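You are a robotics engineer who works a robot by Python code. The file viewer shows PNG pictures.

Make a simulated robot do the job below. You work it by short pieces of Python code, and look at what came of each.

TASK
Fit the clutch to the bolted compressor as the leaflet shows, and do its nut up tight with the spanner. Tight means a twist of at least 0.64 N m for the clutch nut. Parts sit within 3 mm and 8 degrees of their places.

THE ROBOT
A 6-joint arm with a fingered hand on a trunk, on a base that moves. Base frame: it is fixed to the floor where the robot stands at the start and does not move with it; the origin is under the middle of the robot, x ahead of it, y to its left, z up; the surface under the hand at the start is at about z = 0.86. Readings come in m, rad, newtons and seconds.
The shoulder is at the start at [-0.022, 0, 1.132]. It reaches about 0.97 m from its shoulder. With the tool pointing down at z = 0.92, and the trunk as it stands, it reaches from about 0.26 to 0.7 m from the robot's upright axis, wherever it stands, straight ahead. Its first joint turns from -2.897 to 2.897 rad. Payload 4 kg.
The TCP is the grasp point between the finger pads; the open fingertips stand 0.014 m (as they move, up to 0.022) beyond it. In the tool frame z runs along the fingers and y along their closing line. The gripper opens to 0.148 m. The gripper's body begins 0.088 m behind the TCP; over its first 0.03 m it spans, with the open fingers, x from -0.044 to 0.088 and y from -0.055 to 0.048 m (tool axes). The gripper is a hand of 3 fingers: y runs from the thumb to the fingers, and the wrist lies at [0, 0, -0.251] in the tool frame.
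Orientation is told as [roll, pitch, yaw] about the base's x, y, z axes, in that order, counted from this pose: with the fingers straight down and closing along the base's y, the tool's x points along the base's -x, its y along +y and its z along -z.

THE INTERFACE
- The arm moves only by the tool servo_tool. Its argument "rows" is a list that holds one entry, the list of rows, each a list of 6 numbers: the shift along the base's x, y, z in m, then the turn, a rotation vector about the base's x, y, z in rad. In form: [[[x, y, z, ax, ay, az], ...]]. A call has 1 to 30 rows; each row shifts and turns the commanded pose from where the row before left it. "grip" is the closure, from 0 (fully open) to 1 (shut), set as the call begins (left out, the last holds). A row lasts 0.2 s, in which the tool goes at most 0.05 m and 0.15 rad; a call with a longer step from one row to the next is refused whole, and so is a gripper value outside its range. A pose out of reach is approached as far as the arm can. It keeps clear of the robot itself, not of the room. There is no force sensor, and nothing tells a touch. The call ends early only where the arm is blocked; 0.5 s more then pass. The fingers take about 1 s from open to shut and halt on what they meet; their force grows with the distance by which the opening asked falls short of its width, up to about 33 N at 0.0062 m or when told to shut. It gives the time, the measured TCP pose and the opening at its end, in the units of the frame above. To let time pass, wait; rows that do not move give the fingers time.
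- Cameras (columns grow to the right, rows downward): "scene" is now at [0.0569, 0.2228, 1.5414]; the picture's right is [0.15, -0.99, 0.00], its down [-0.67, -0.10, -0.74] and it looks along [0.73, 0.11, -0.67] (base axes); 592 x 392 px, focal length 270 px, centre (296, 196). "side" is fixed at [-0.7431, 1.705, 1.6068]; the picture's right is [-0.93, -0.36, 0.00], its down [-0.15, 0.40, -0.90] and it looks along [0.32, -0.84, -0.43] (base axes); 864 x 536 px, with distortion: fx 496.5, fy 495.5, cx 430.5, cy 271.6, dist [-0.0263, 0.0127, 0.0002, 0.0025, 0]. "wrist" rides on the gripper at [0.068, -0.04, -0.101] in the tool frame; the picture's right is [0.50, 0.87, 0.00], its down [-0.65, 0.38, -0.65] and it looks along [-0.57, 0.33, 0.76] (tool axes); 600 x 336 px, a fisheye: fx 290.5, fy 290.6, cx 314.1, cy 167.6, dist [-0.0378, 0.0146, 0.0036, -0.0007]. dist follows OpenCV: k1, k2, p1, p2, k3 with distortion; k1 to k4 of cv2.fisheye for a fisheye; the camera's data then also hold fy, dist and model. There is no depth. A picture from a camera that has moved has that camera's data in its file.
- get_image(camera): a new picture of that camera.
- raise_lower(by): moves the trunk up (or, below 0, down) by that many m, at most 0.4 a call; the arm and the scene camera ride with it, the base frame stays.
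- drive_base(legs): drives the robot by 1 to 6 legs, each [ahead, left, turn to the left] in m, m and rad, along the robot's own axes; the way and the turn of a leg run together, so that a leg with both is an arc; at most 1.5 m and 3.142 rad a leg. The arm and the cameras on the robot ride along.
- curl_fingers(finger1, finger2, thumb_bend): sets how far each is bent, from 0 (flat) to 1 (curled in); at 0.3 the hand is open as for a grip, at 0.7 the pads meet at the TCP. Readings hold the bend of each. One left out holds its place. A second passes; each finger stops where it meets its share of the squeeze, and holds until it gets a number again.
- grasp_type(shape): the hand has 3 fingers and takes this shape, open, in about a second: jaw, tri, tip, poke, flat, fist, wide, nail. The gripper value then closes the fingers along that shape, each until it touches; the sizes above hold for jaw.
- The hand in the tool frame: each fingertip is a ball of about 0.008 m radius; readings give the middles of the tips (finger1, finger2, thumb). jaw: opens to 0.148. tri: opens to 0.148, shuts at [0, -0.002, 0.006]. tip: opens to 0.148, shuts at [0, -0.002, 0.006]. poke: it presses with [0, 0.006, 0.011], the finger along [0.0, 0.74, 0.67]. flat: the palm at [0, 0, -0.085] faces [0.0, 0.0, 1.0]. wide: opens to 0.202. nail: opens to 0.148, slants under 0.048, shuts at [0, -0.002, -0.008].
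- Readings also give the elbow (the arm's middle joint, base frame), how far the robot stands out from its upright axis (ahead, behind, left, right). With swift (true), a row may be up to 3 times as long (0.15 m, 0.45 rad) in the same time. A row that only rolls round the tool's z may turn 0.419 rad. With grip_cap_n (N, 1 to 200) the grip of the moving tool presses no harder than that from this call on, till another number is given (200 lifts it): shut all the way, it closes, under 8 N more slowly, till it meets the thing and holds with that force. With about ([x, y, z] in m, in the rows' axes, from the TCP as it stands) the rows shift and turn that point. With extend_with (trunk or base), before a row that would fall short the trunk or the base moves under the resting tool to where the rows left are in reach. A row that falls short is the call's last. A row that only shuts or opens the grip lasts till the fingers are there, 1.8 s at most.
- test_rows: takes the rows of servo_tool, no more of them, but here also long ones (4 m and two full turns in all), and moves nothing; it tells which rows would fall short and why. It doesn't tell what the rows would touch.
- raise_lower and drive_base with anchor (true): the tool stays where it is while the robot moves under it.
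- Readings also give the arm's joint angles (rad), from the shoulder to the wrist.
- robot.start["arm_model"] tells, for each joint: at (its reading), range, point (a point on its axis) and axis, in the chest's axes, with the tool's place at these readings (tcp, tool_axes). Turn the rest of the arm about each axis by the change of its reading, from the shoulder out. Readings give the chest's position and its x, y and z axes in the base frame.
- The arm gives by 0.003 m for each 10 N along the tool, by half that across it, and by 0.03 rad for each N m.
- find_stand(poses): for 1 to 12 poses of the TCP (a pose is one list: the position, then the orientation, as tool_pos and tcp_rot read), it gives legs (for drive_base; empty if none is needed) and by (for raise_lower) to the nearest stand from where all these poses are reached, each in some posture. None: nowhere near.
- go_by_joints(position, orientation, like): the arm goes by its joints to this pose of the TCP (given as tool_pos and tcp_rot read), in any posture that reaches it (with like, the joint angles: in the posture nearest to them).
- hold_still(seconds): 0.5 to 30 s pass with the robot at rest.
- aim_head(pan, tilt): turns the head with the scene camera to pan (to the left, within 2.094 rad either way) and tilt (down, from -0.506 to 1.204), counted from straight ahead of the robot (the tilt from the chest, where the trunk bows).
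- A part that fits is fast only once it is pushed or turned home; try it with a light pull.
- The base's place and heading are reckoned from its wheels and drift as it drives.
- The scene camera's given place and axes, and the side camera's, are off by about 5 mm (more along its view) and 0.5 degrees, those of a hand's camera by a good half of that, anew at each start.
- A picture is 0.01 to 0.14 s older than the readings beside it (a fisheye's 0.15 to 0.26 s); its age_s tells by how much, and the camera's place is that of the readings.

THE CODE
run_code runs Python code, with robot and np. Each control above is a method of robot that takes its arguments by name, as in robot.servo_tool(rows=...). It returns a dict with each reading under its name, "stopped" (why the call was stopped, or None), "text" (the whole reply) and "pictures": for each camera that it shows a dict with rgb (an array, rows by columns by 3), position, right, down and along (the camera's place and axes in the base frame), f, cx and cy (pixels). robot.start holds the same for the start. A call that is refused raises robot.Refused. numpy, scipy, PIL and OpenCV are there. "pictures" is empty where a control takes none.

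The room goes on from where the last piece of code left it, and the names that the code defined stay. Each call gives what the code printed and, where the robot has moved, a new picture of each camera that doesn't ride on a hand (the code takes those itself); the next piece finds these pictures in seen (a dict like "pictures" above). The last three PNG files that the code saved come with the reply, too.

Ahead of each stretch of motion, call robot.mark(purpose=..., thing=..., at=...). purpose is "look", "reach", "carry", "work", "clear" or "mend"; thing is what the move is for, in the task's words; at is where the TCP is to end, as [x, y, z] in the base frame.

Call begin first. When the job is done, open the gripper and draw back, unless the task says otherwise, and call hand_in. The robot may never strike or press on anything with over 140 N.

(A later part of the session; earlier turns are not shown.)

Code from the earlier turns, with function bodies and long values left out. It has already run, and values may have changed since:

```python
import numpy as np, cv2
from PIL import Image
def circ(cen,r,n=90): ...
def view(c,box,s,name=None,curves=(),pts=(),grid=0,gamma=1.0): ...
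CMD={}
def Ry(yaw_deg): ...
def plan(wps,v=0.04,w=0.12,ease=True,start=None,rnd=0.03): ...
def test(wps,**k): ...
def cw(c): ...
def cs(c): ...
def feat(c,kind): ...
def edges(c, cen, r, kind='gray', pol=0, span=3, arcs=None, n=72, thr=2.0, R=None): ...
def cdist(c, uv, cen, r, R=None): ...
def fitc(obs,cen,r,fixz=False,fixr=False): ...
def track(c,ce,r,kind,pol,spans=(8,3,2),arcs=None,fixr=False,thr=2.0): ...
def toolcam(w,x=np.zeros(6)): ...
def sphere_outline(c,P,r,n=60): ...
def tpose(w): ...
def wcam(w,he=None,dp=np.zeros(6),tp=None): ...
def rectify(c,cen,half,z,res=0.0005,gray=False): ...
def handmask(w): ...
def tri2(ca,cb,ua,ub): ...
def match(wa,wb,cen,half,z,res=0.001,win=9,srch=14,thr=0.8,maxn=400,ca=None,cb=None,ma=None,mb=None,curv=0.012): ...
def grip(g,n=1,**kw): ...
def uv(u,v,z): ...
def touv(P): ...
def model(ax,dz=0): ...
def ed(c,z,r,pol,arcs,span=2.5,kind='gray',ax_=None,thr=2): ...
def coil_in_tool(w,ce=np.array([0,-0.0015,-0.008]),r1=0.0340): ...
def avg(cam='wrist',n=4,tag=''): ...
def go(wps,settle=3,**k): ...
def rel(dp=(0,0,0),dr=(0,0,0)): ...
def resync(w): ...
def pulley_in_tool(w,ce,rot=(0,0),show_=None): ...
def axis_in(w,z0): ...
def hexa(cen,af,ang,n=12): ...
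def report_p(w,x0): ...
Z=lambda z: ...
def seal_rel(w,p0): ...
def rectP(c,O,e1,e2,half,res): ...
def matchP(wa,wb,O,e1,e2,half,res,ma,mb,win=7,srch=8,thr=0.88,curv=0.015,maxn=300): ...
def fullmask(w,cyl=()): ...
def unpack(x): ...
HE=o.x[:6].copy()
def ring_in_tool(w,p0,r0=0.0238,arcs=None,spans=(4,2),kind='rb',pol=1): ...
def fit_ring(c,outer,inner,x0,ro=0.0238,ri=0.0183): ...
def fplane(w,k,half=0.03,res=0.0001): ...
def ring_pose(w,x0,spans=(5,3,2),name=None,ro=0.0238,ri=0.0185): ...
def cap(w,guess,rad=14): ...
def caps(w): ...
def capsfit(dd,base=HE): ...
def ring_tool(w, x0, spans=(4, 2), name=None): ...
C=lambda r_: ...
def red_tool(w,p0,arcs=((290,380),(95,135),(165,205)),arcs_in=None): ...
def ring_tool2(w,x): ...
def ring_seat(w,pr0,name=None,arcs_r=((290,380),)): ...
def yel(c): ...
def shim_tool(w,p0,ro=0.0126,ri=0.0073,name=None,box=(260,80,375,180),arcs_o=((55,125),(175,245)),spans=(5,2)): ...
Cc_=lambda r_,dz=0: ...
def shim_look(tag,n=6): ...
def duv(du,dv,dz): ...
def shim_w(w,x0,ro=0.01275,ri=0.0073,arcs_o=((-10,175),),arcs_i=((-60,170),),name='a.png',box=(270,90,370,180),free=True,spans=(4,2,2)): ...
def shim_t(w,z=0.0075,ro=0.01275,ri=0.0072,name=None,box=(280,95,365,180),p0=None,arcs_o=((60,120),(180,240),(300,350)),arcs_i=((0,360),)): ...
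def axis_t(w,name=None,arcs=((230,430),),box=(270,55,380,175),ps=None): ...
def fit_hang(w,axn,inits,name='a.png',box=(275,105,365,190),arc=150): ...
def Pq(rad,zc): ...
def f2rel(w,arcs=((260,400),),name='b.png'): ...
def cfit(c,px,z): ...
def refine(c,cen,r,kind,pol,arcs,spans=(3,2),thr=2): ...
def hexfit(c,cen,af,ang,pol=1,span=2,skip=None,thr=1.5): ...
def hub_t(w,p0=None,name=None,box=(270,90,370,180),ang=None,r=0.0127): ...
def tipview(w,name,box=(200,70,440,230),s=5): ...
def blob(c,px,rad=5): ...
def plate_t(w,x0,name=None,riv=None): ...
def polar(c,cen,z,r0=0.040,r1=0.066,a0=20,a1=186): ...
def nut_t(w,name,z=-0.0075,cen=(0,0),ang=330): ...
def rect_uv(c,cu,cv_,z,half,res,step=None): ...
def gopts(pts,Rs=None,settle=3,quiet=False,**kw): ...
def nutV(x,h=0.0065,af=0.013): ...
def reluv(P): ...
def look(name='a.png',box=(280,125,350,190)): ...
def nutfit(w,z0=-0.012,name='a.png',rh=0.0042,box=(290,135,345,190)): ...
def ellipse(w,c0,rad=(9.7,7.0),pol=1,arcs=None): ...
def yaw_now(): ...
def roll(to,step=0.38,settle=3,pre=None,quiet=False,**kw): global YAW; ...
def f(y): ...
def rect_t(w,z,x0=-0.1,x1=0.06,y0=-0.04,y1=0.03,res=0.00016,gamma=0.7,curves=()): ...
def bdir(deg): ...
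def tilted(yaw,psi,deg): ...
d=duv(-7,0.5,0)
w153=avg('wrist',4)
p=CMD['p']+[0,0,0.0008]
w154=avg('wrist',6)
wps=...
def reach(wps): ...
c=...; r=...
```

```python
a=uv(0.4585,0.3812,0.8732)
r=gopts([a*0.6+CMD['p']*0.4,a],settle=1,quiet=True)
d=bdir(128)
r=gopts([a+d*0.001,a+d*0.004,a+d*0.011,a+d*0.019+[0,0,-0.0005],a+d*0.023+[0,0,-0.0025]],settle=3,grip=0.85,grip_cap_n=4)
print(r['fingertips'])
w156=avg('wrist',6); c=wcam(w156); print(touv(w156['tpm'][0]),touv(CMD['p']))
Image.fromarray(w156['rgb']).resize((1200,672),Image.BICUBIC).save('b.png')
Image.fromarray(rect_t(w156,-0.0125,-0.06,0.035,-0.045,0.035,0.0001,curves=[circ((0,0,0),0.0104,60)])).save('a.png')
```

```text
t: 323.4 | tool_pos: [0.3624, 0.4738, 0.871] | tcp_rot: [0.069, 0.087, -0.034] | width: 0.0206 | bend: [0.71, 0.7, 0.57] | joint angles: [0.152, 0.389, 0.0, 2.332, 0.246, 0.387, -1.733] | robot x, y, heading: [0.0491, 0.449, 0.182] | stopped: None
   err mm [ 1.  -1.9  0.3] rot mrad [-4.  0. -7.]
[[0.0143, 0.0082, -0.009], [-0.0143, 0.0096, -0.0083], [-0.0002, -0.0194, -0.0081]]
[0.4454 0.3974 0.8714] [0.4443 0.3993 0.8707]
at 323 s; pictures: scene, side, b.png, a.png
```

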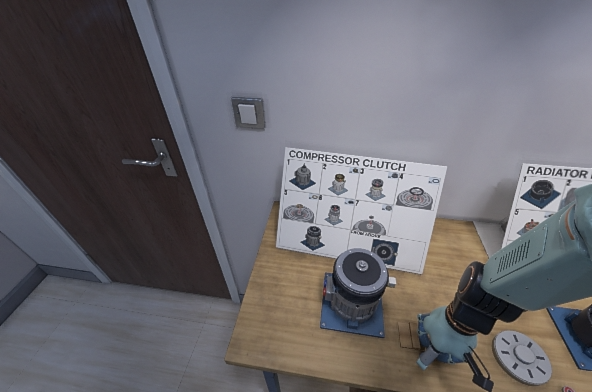

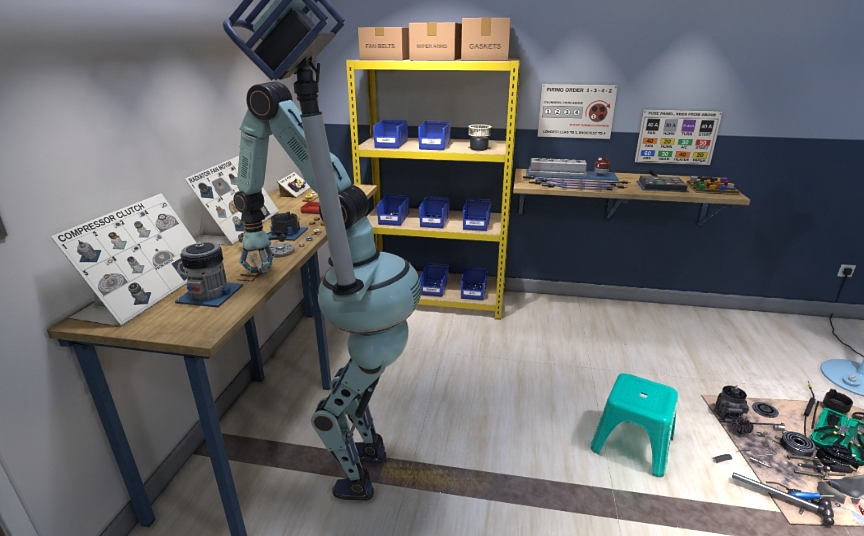

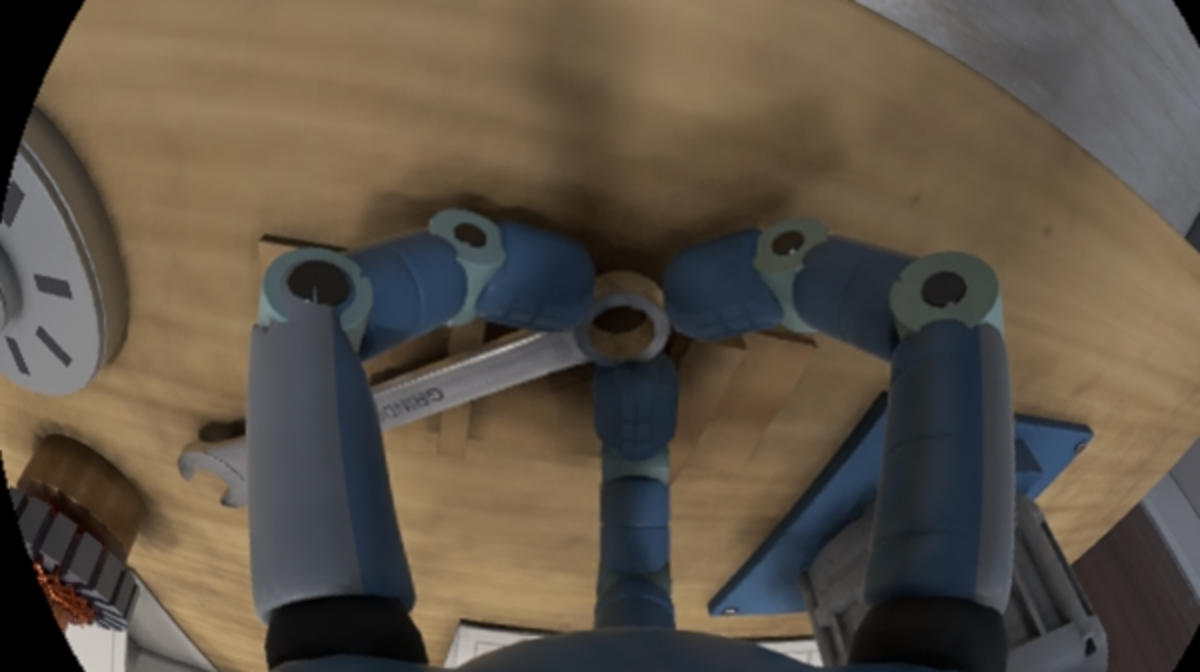

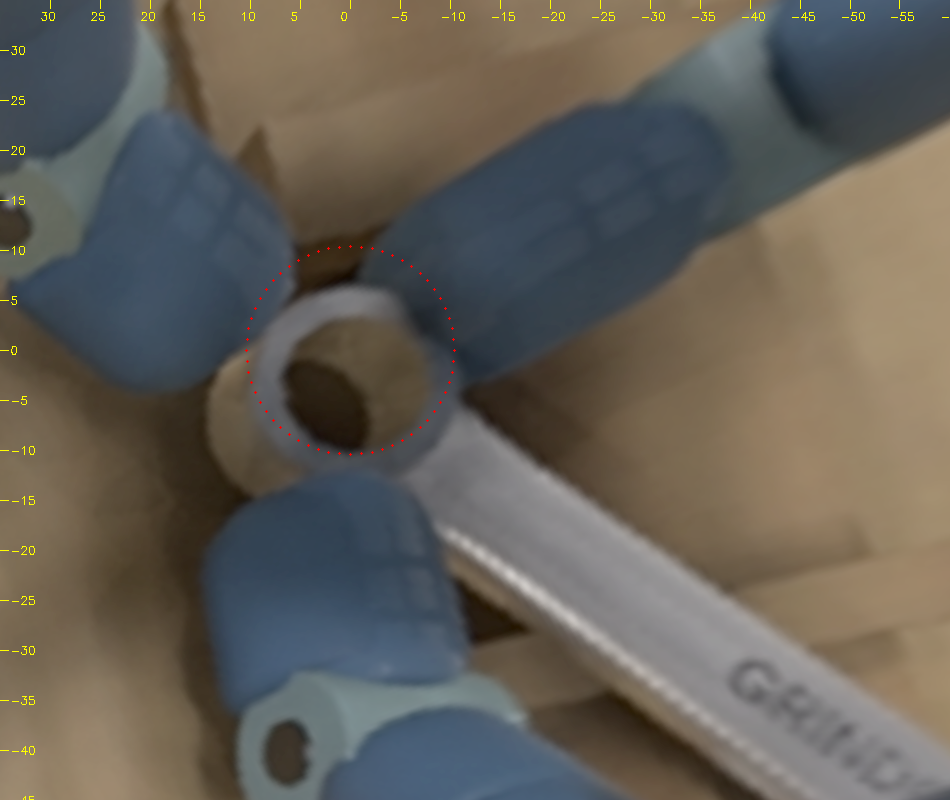

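```python
p=CMD['p']
r=gopts([p-bdir(128)*0.002],settle=4,grip=0.79)
print(r['fingertips'])
w157=avg('wrist',8); c=wcam(w157); print(touv(w157['tpm'][0]),touv(CMD['p']))
Image.fromarray(w157['rgb']).resize((1200,672),Image.BICUBIC).save('b.png')
Image.fromarray(rect_t(w157,-0.0125,-0.06,0.035,-0.045,0.035,0.0001,curves=[circ((0,0,0),0.0104,60)])).save('a.png')
```

```text
t: 324.5 | tool_pos: [0.3638, 0.4736, 0.872] | tcp_rot: [0.069, 0.088, -0.034] | width: 0.0306 | bend: [0.67, 0.66, 0.55] | joint angles: [0.155, 0.391, 0.0, 2.328, 0.246, 0.391, -1.735] | robot x, y, heading: [0.0491, 0.449, 0.182] | stopped: None
   err mm [ 0.9 -0.8  1.3] rot mrad [-4.  1. -7.]
[[0.0203, 0.0125, -0.0075], [-0.0199, 0.0116, -0.0077], [-0.0002, -0.0234, -0.0088]]
[0.4465 0.3959 0.8716] [0.4456 0.3977 0.8707]
at 325 s; pictures: scene, side, b.png, a.png
```

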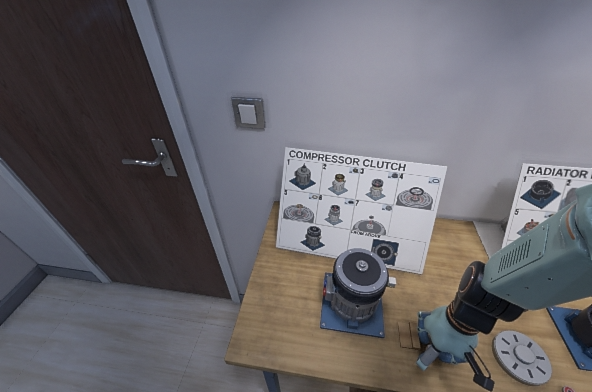

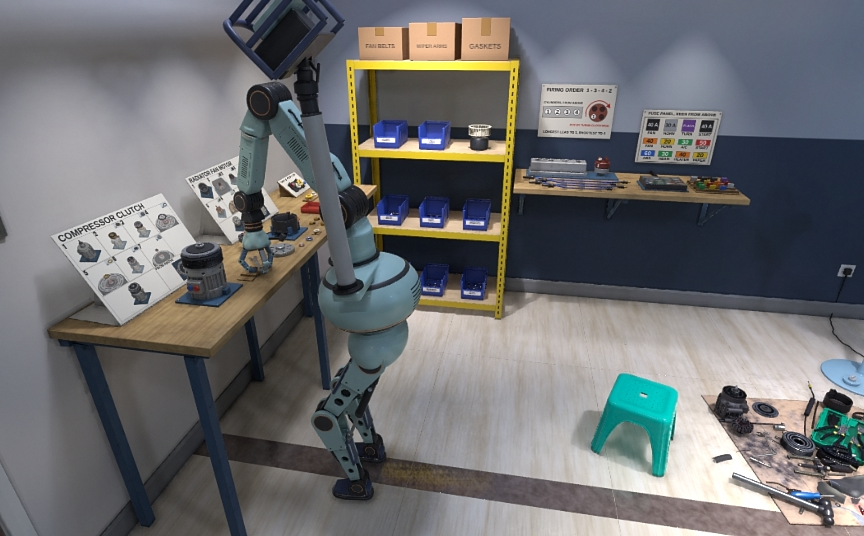

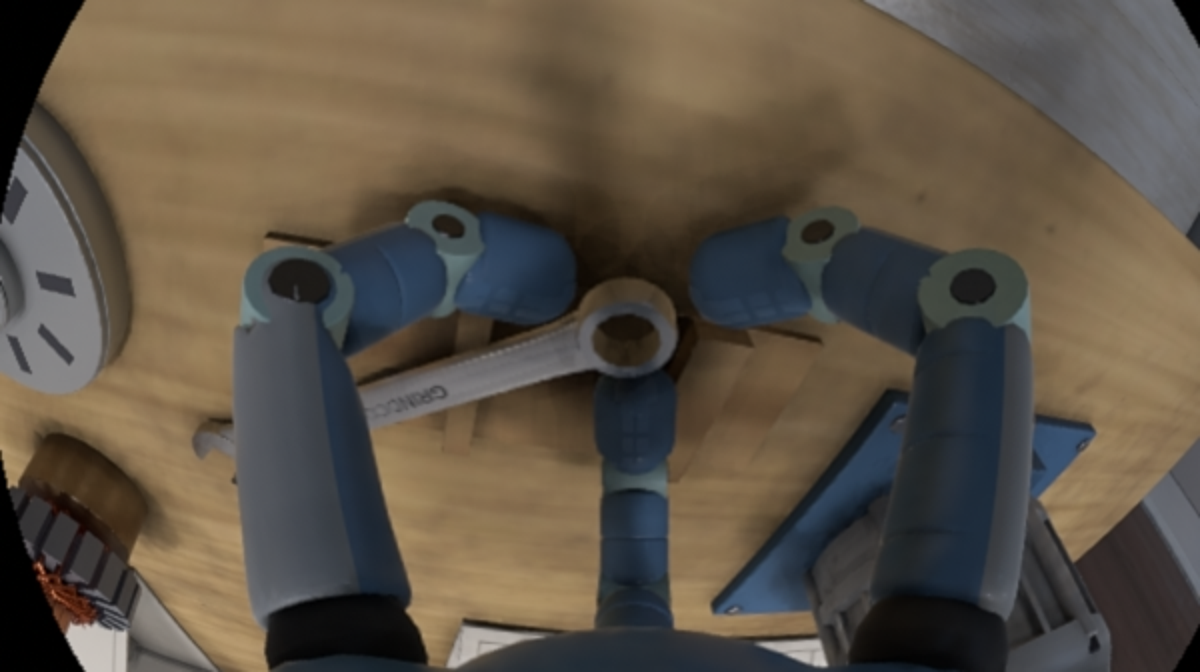

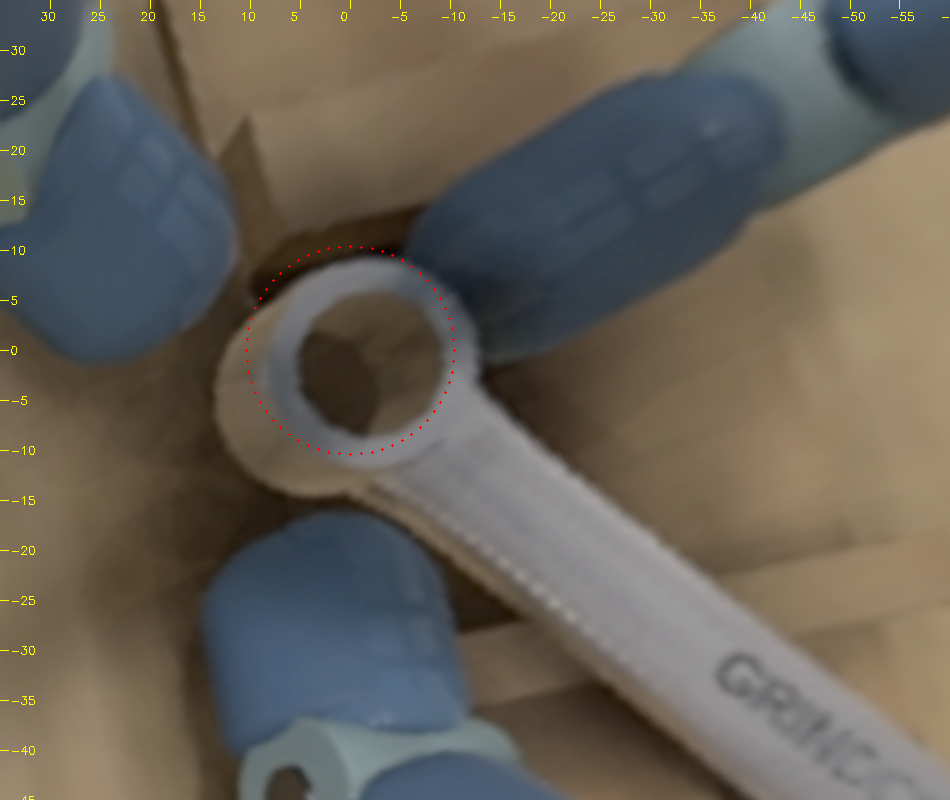

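```python
p=CMD['p']
r=gopts([p-bdir(128)*0.001+[0,0,-0.0004]],settle=6,grip=1.0,grip_cap_n=12)
print(r['fingertips'])
w158=avg('wrist',8); c=wcam(w158); print(touv(w158['tpm'][0]),touv(CMD['p']))
Image.fromarray(w158['rgb']).resize((1200,672),Image.BICUBIC).save('b.png')
Image.fromarray(rect_t(w158,-0.0125,-0.06,0.035,-0.045,0.035,0.0001,curves=[circ((0,0,0),0.0104,60)])).save('a.png')
```

```text
t: 326.1 | tool_pos: [0.3655, 0.4728, 0.8708] | tcp_rot: [0.069, 0.087, -0.034] | width: 0.0177 | bend: [0.72, 0.71, 0.59] | joint angles: [0.157, 0.396, 0.0, 2.325, 0.244, 0.391, -1.737] | robot x, y, heading: [0.0491, 0.449, 0.182] | stopped: None
   err mm [ 1.8 -0.9  0.5] rot mrad [-4.  0. -7.]
[[0.0129, 0.0072, -0.009], [-0.0134, 0.0078, -0.008], [0.0005, -0.0163, -0.0087]]
[0.4479 0.395  0.8704] [0.4462 0.397  0.8703]
at 326 s; pictures: scene, side, b.png, a.png
```

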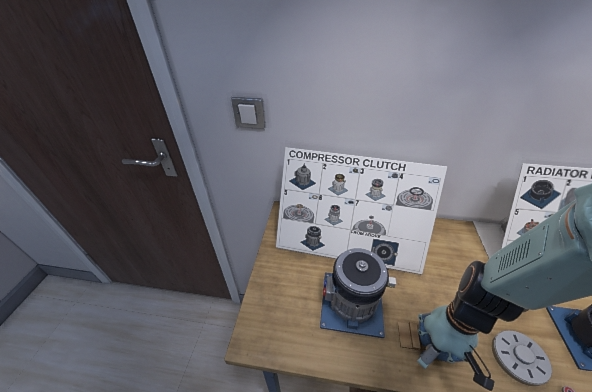

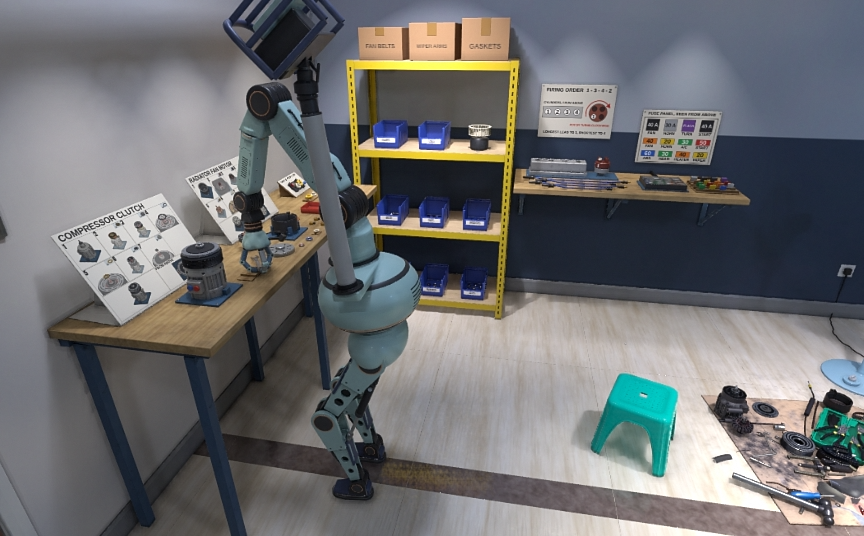

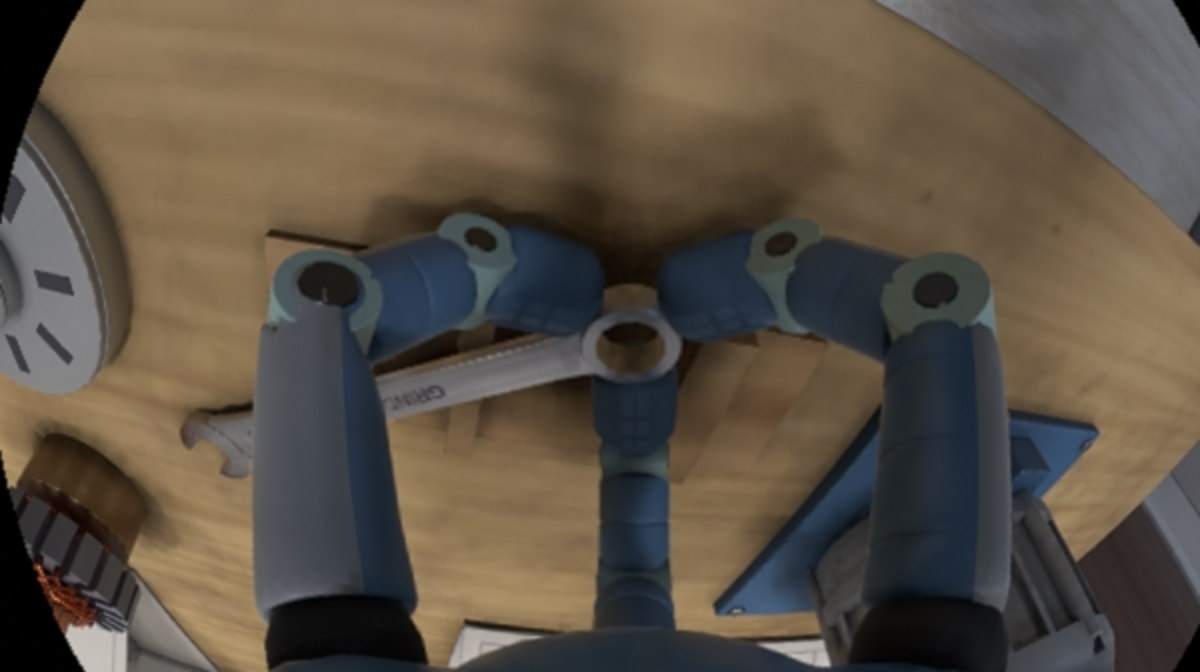

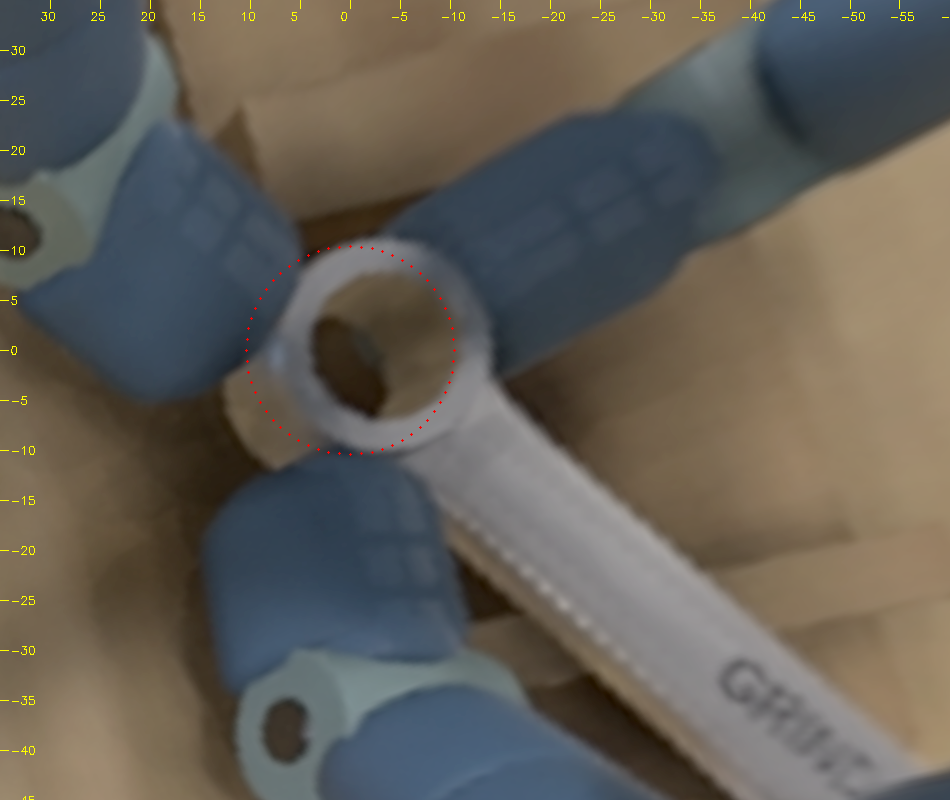

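```python
p=CMD['p']
robot.mark(purpose='carry',thing='spanner',at=list(map(float,uv(0.497,0.709,1.03))))
r=gopts([p+[0,0,0.005],p+[0,0,0.012],p+[0,0,0.018]],[tilted(-1.7,127.5,5.5),tilted(-1.7,127.5,3),tilted(-1.7,127.5,1)],settle=2)
print(r['fingertips'])
w159=avg('wrist',2); wcam(w159)
w160=avg('wrist',6); c=wcam(w160); print(touv(w160['tpm'][0]),touv(CMD['p']))
def crop(w,box=(70,180,150,270),s=5): return view(toolcam(w,HE),box,s,None,gamma=0.7,grid=10)
Image.fromarray(np.hstack([crop(w) for w in (w158,w159,w160)])).save('c.png')
Image.fromarray(w160['rgb']).resize((1200,672),Image.BICUBIC).save('b.png')
Image.fromarray(rect_t(w160,-0.0125,-0.06,0.035,-0.045,0.035,0.0001,curves=[circ((0,0,0),0.0104,60)])).save('a.png')
```

```text
t: 327.2 | tool_pos: [0.364, 0.473, 0.8882] | tcp_rot: [0.013, 0.015, -0.036] | width: 0.0172 | bend: [0.73, 0.71, 0.58] | joint angles: [0.112, 0.316, 0.0, 2.381, 0.084, 0.333, -1.539] | robot x, y, heading: [0.0491, 0.4489, 0.182] | stopped: None
   err mm [ 0.3 -0.7 -0.1] rot mrad [ 2.  2. -6.]
[[0.0122, 0.007, -0.01], [-0.0158, 0.0073, -0.0081], [0.0, -0.0169, -0.0081]]
[0.4462 0.3963 0.8884] [0.4462 0.397  0.8883]
at 327 s; pictures: scene, side, c.png, b.png, a.png
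```

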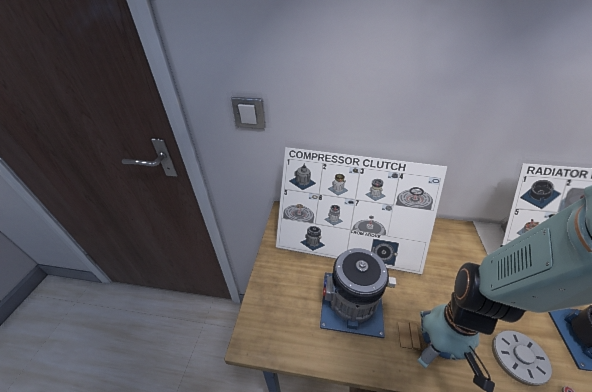

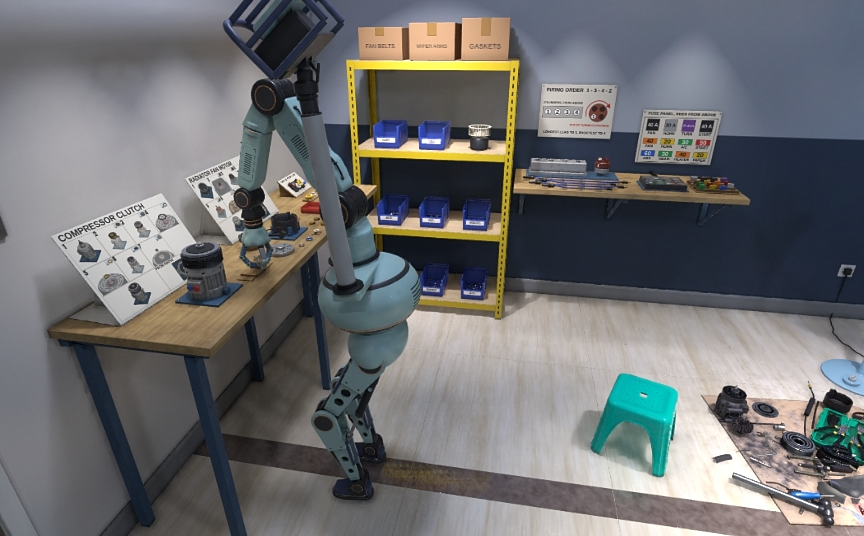

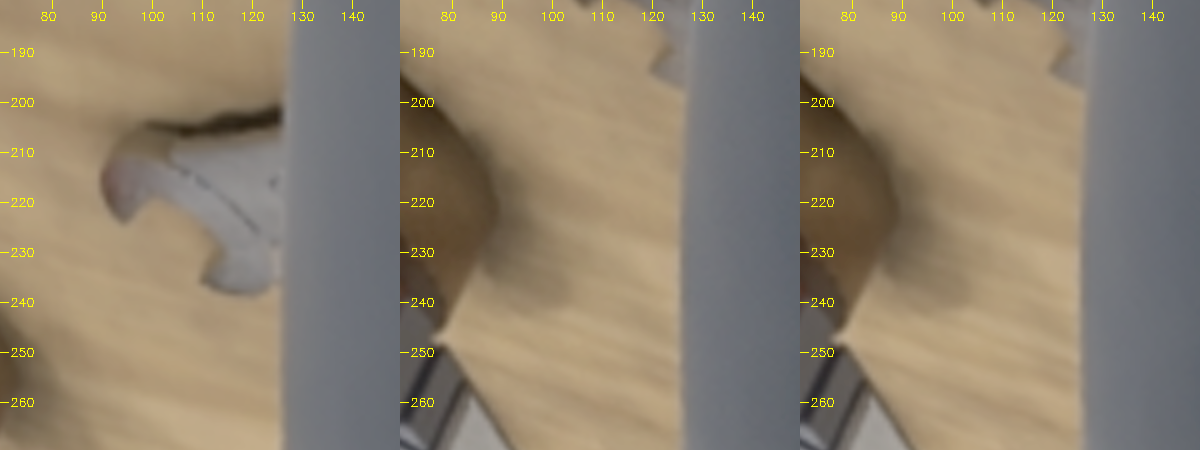

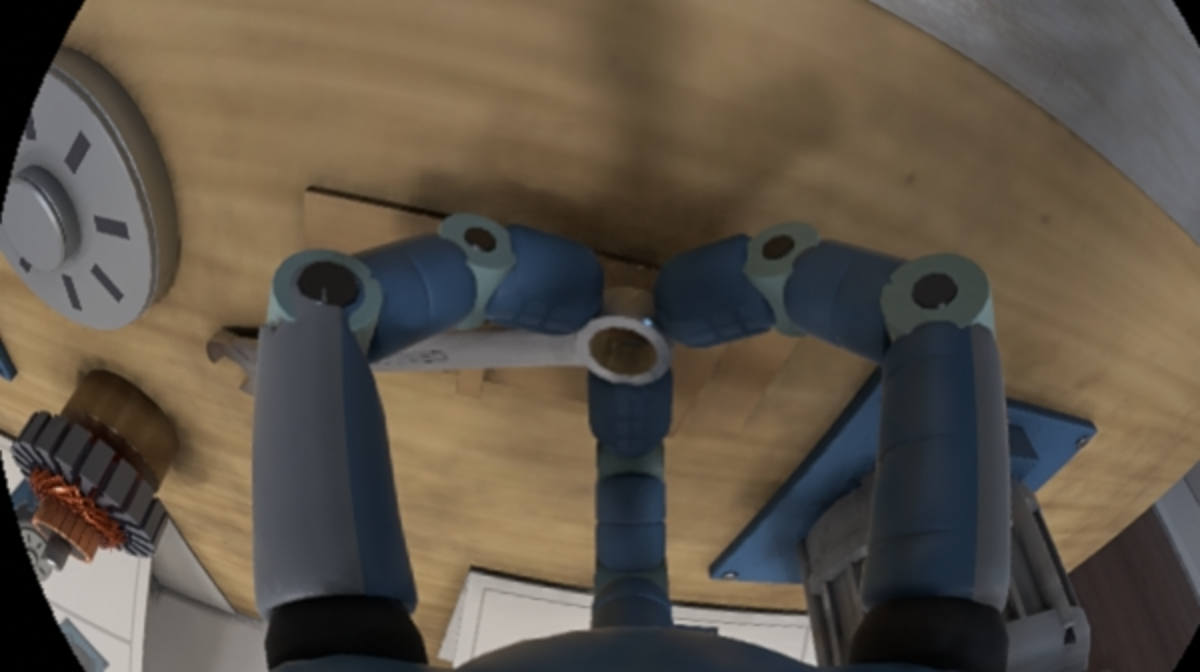

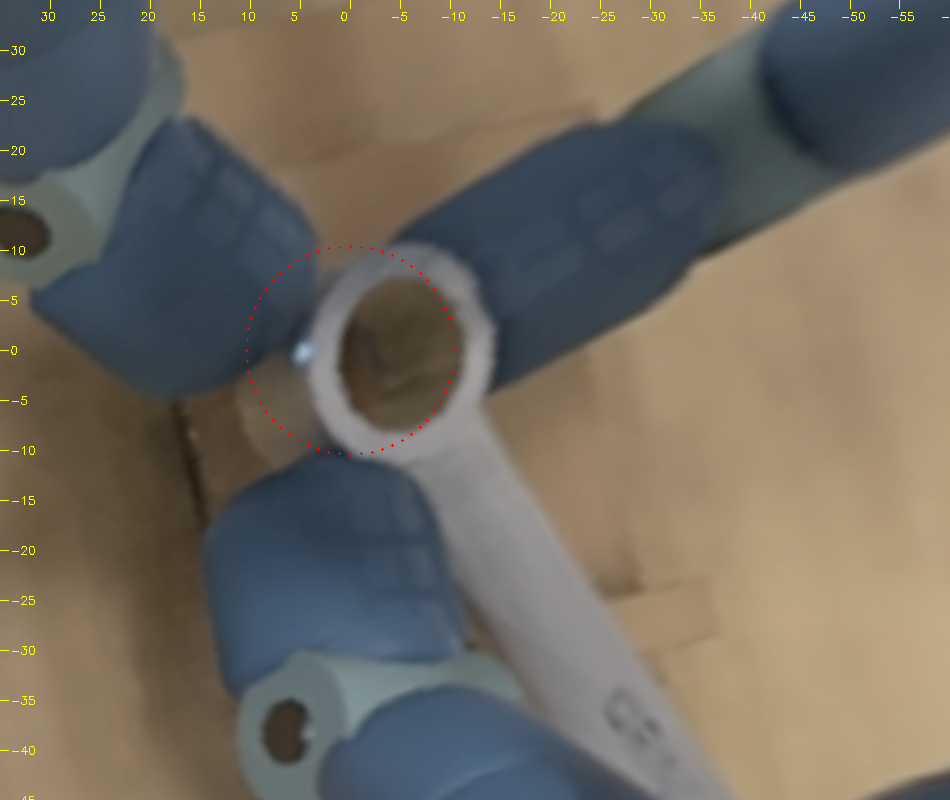

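```python
p=CMD['p']
robot.mark(purpose='mend',thing='spanner',at=[float(p[0]),float(p[1]),0.8732])
r=gopts([p+[0,0,-0.007],p+[0,0,-0.0153]],[tilted(-1.7,127.5,3.5),tilted(-1.7,127.5,6.5)],settle=1,quiet=True)
r=gopts([CMD['p']],settle=2,grip=0.81)
print(r['fingertips'])
w161=avg('wrist',6); c=wcam(w161); print(touv(w161['tpm'][0]),touv(CMD['p']))
Image.fromarray(w161['rgb']).resize((1200,672),Image.BICUBIC).save('b.png')
Image.fromarray(rect_t(w161,-0.0105,-0.06,0.035,-0.045,0.035,0.0001,curves=[circ((0,0,0),0.0104,60)])).save('a.png')
```

```text
t: 329.6 | tool_pos: [0.3641, 0.4726, 0.8737] | tcp_rot: [0.069, 0.08, -0.034] | width: 0.0279 | bend: [0.67, 0.68, 0.56] | joint angles: [0.159, 0.382, 0.0, 2.334, 0.244, 0.387, -1.738] | robot x, y, heading: [0.0491, 0.449, 0.182] | stopped: None
   err mm [ 0.4 -1.1  0.7] rot mrad [-4. -7. -7.]
[[0.019, 0.0116, -0.0086], [-0.0188, 0.0104, -0.0092], [0.0004, -0.0219, -0.0087]]
[0.4467 0.3954 0.8737] [0.4462 0.397  0.873 ]
at 330 s; pictures: scene, side, b.png, a.png
```

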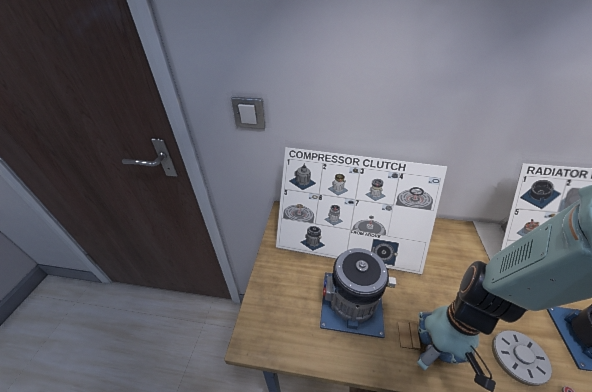

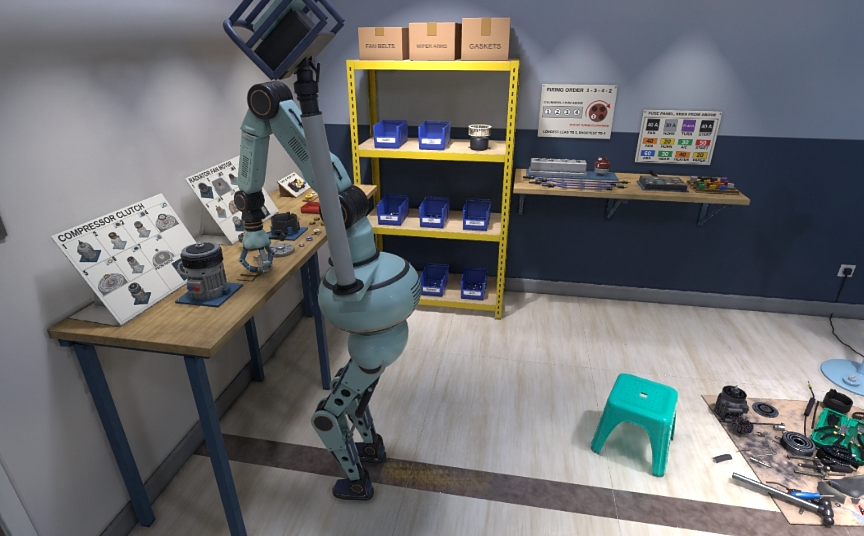

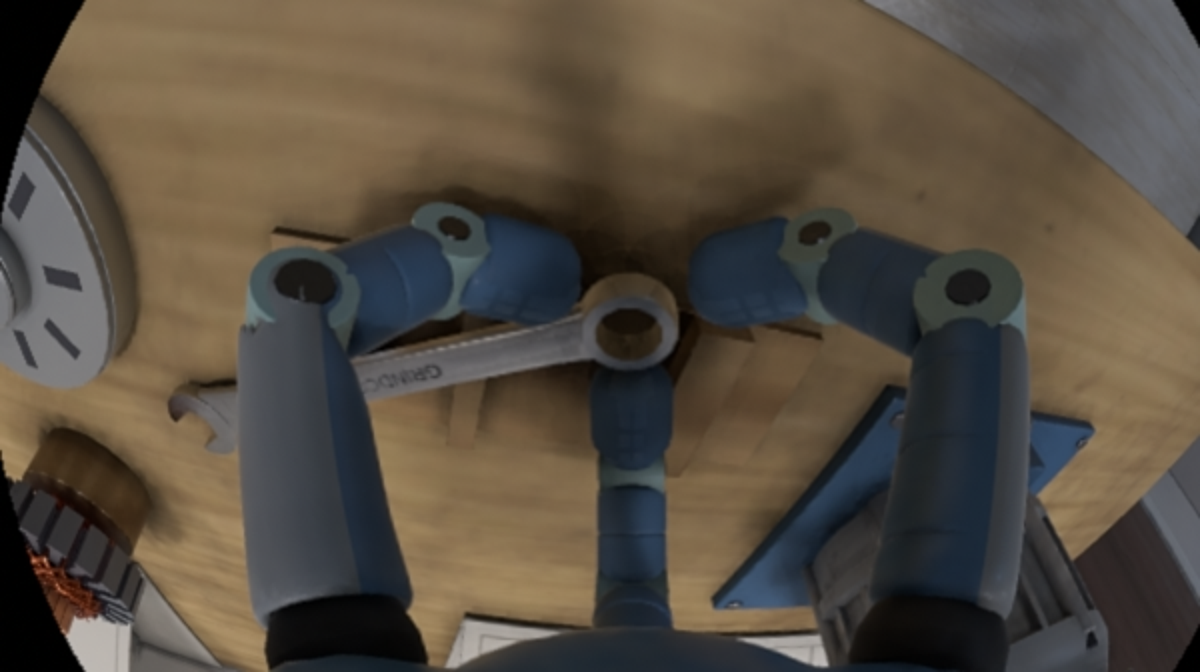

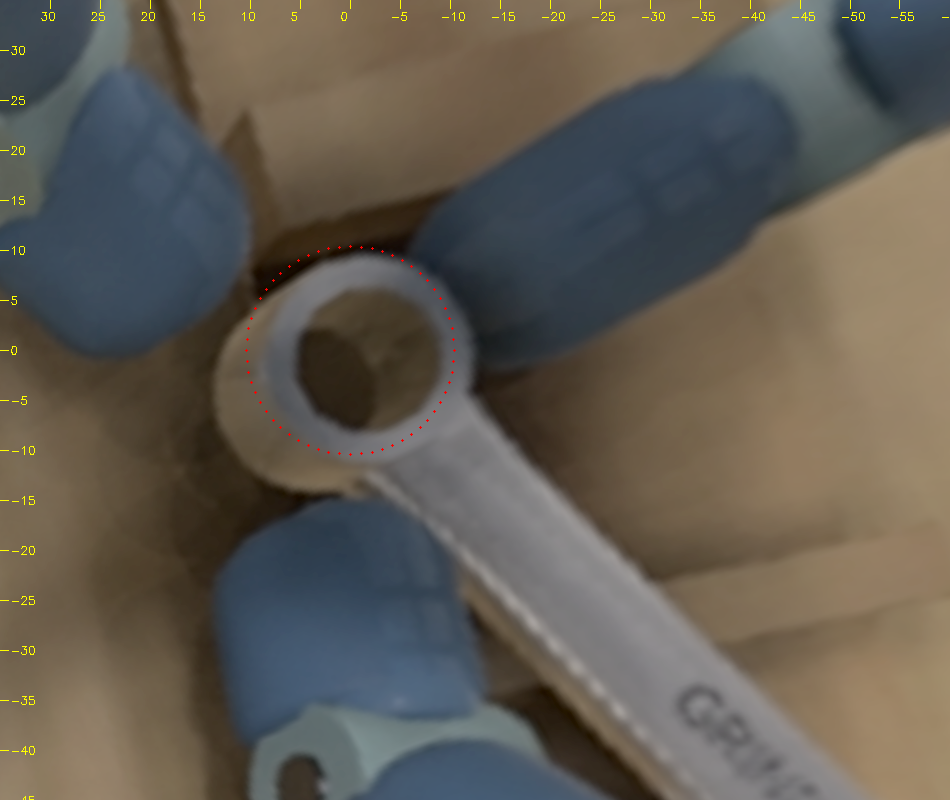

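```python
pt,Rt=w161['tpm']; p=CMD['p']; d=Rt@np.array([-0.0018,-0.0008,0]); d[2]=-0.0003
r=gopts([p+d*0.6,p+d],[tilted(-5.5,124,6.5),tilted(-9,121,6.5)],settle=1,quiet=True); YAW=-9
r=gopts([CMD['p']],settle=2,grip=1.0,grip_cap_n=20)
print(r['fingertips'])
w162=avg('wrist',8); c=wcam(w162); print(touv(w162['tpm'][0]),touv(CMD['p']))
Image.fromarray(w162['rgb']).resize((1200,672),Image.BICUBIC).save('b.png')
Image.fromarray(rect_t(w162,-0.0125,-0.06,0.035,-0.045,0.035,0.0001,curves=[circ((0,0,0),0.0104,60)])).save('a.png')
```

```text
t: 331.9 | tool_pos: [0.3673, 0.4715, 0.8733] | tcp_rot: [0.066, 0.078, -0.152] | width: 0.0183 | bend: [0.72, 0.71, 0.58] | joint angles: [0.166, 0.382, 0.0, 2.334, 0.271, 0.38, -1.651] | robot x, y, heading: [0.0491, 0.449, 0.182] | stopped: None
   err mm [ 1.9 -1.4  0.6] rot mrad [-7. -9.  2.]
[[0.0125, 0.008, -0.0086], [-0.0154, 0.0085, -0.0094], [0.0001, -0.0163, -0.0103]]
[0.4492 0.3938 0.8735] [0.4478 0.3958 0.8727]
at 332 s; pictures: scene, side, b.png, a.png
```

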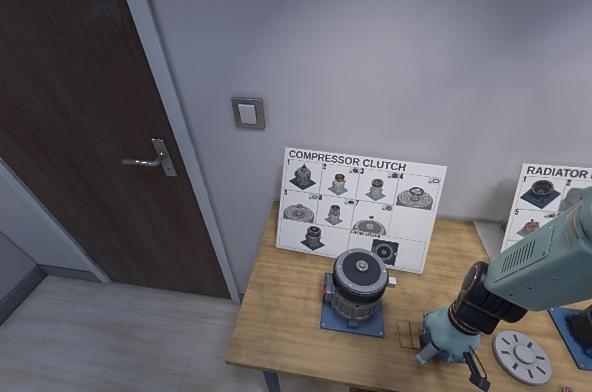

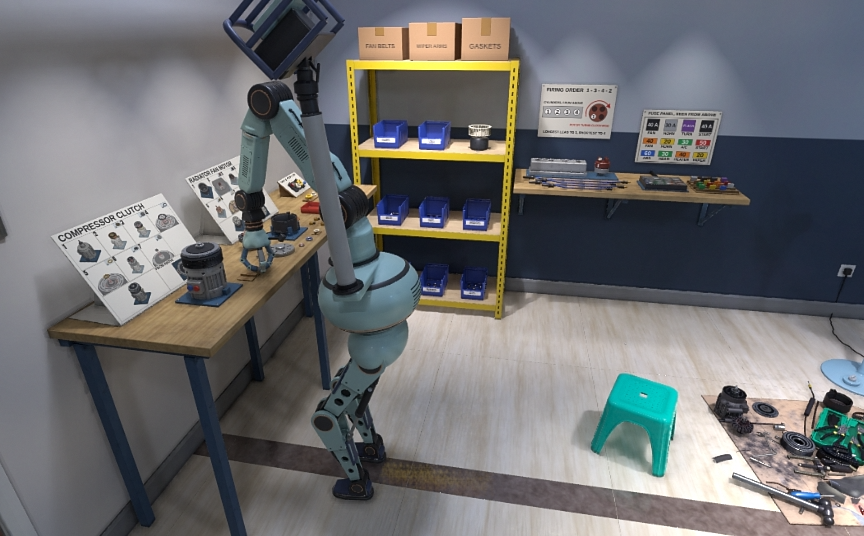

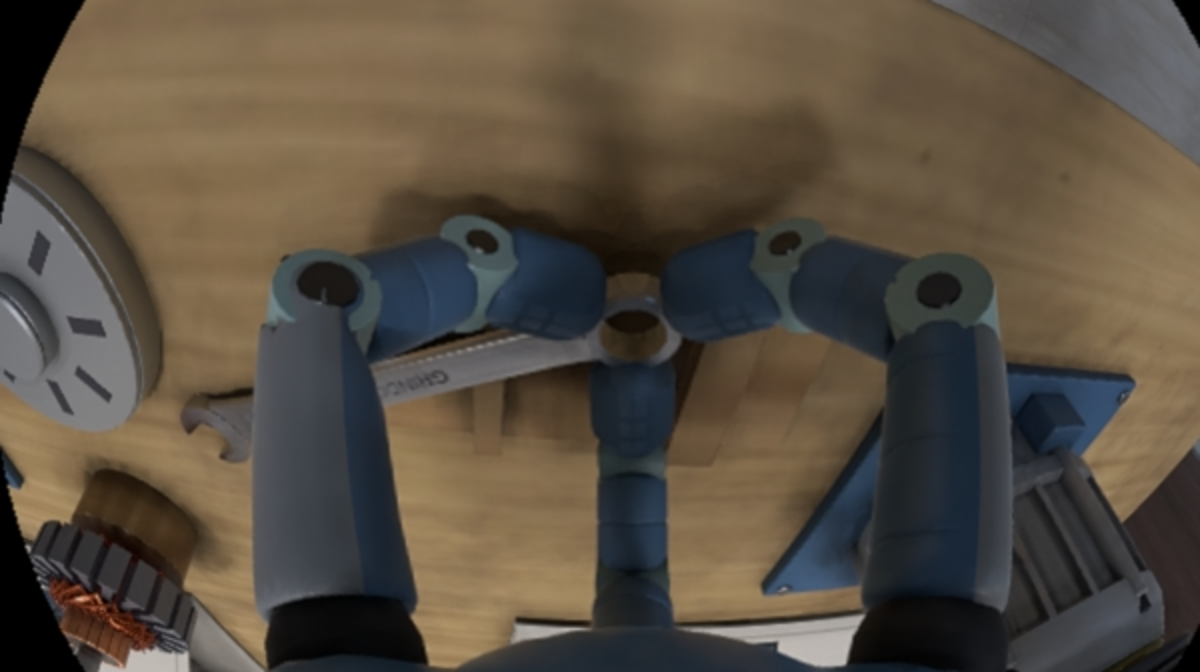

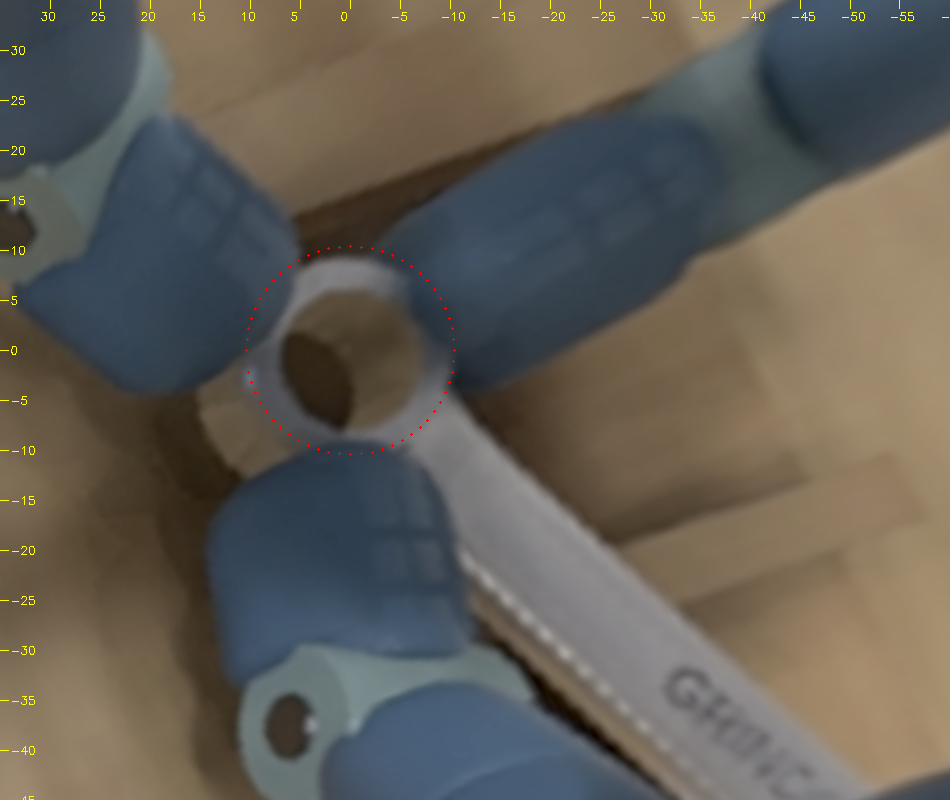

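```python
p=CMD['p']
r=gopts([p+[0,0,0.005],p+[0,0,0.012],p+[0,0,0.018]],[tilted(-9,121,5.5),tilted(-9,121,3),tilted(-9,121,1)],settle=2)
print(r['fingertips'])
w163=avg('wrist',6); c=wcam(w163); print(touv(w163['tpm'][0]),touv(CMD['p']))
Image.fromarray(np.hstack([crop(w,(70,150,150,250)) for w in (w162,w163)])).save('c.png')
Image.fromarray(w163['rgb']).resize((1200,672),Image.BICUBIC).save('b.png')
Image.fromarray(rect_t(w163,-0.0125,-0.06,0.035,-0.045,0.035,0.0001,curves=[circ((0,0,0),0.0104,60)])).save('a.png')
```

```text
t: 333.4 | tool_pos: [0.3663, 0.4713, 0.8918] | tcp_rot: [0.007, 0.009, -0.163] | width: 0.0177 | bend: [0.72, 0.71, 0.58] | joint angles: [0.113, 0.305, 0.0, 2.381, 0.077, 0.337, -1.407] | robot x, y, heading: [0.0491, 0.4489, 0.182] | stopped: None
   err mm [ 0.9 -1.6  1.1] rot mrad [-5. -4. -6.]
[[0.0126, 0.0066, -0.0104], [-0.0154, 0.0085, -0.0094], [0.0006, -0.0155, -0.0087]]
[0.4483 0.3943 0.8916] [0.4478 0.3958 0.8907]
at 333 s; pictures: scene, side, c.png, b.png, a.png
```

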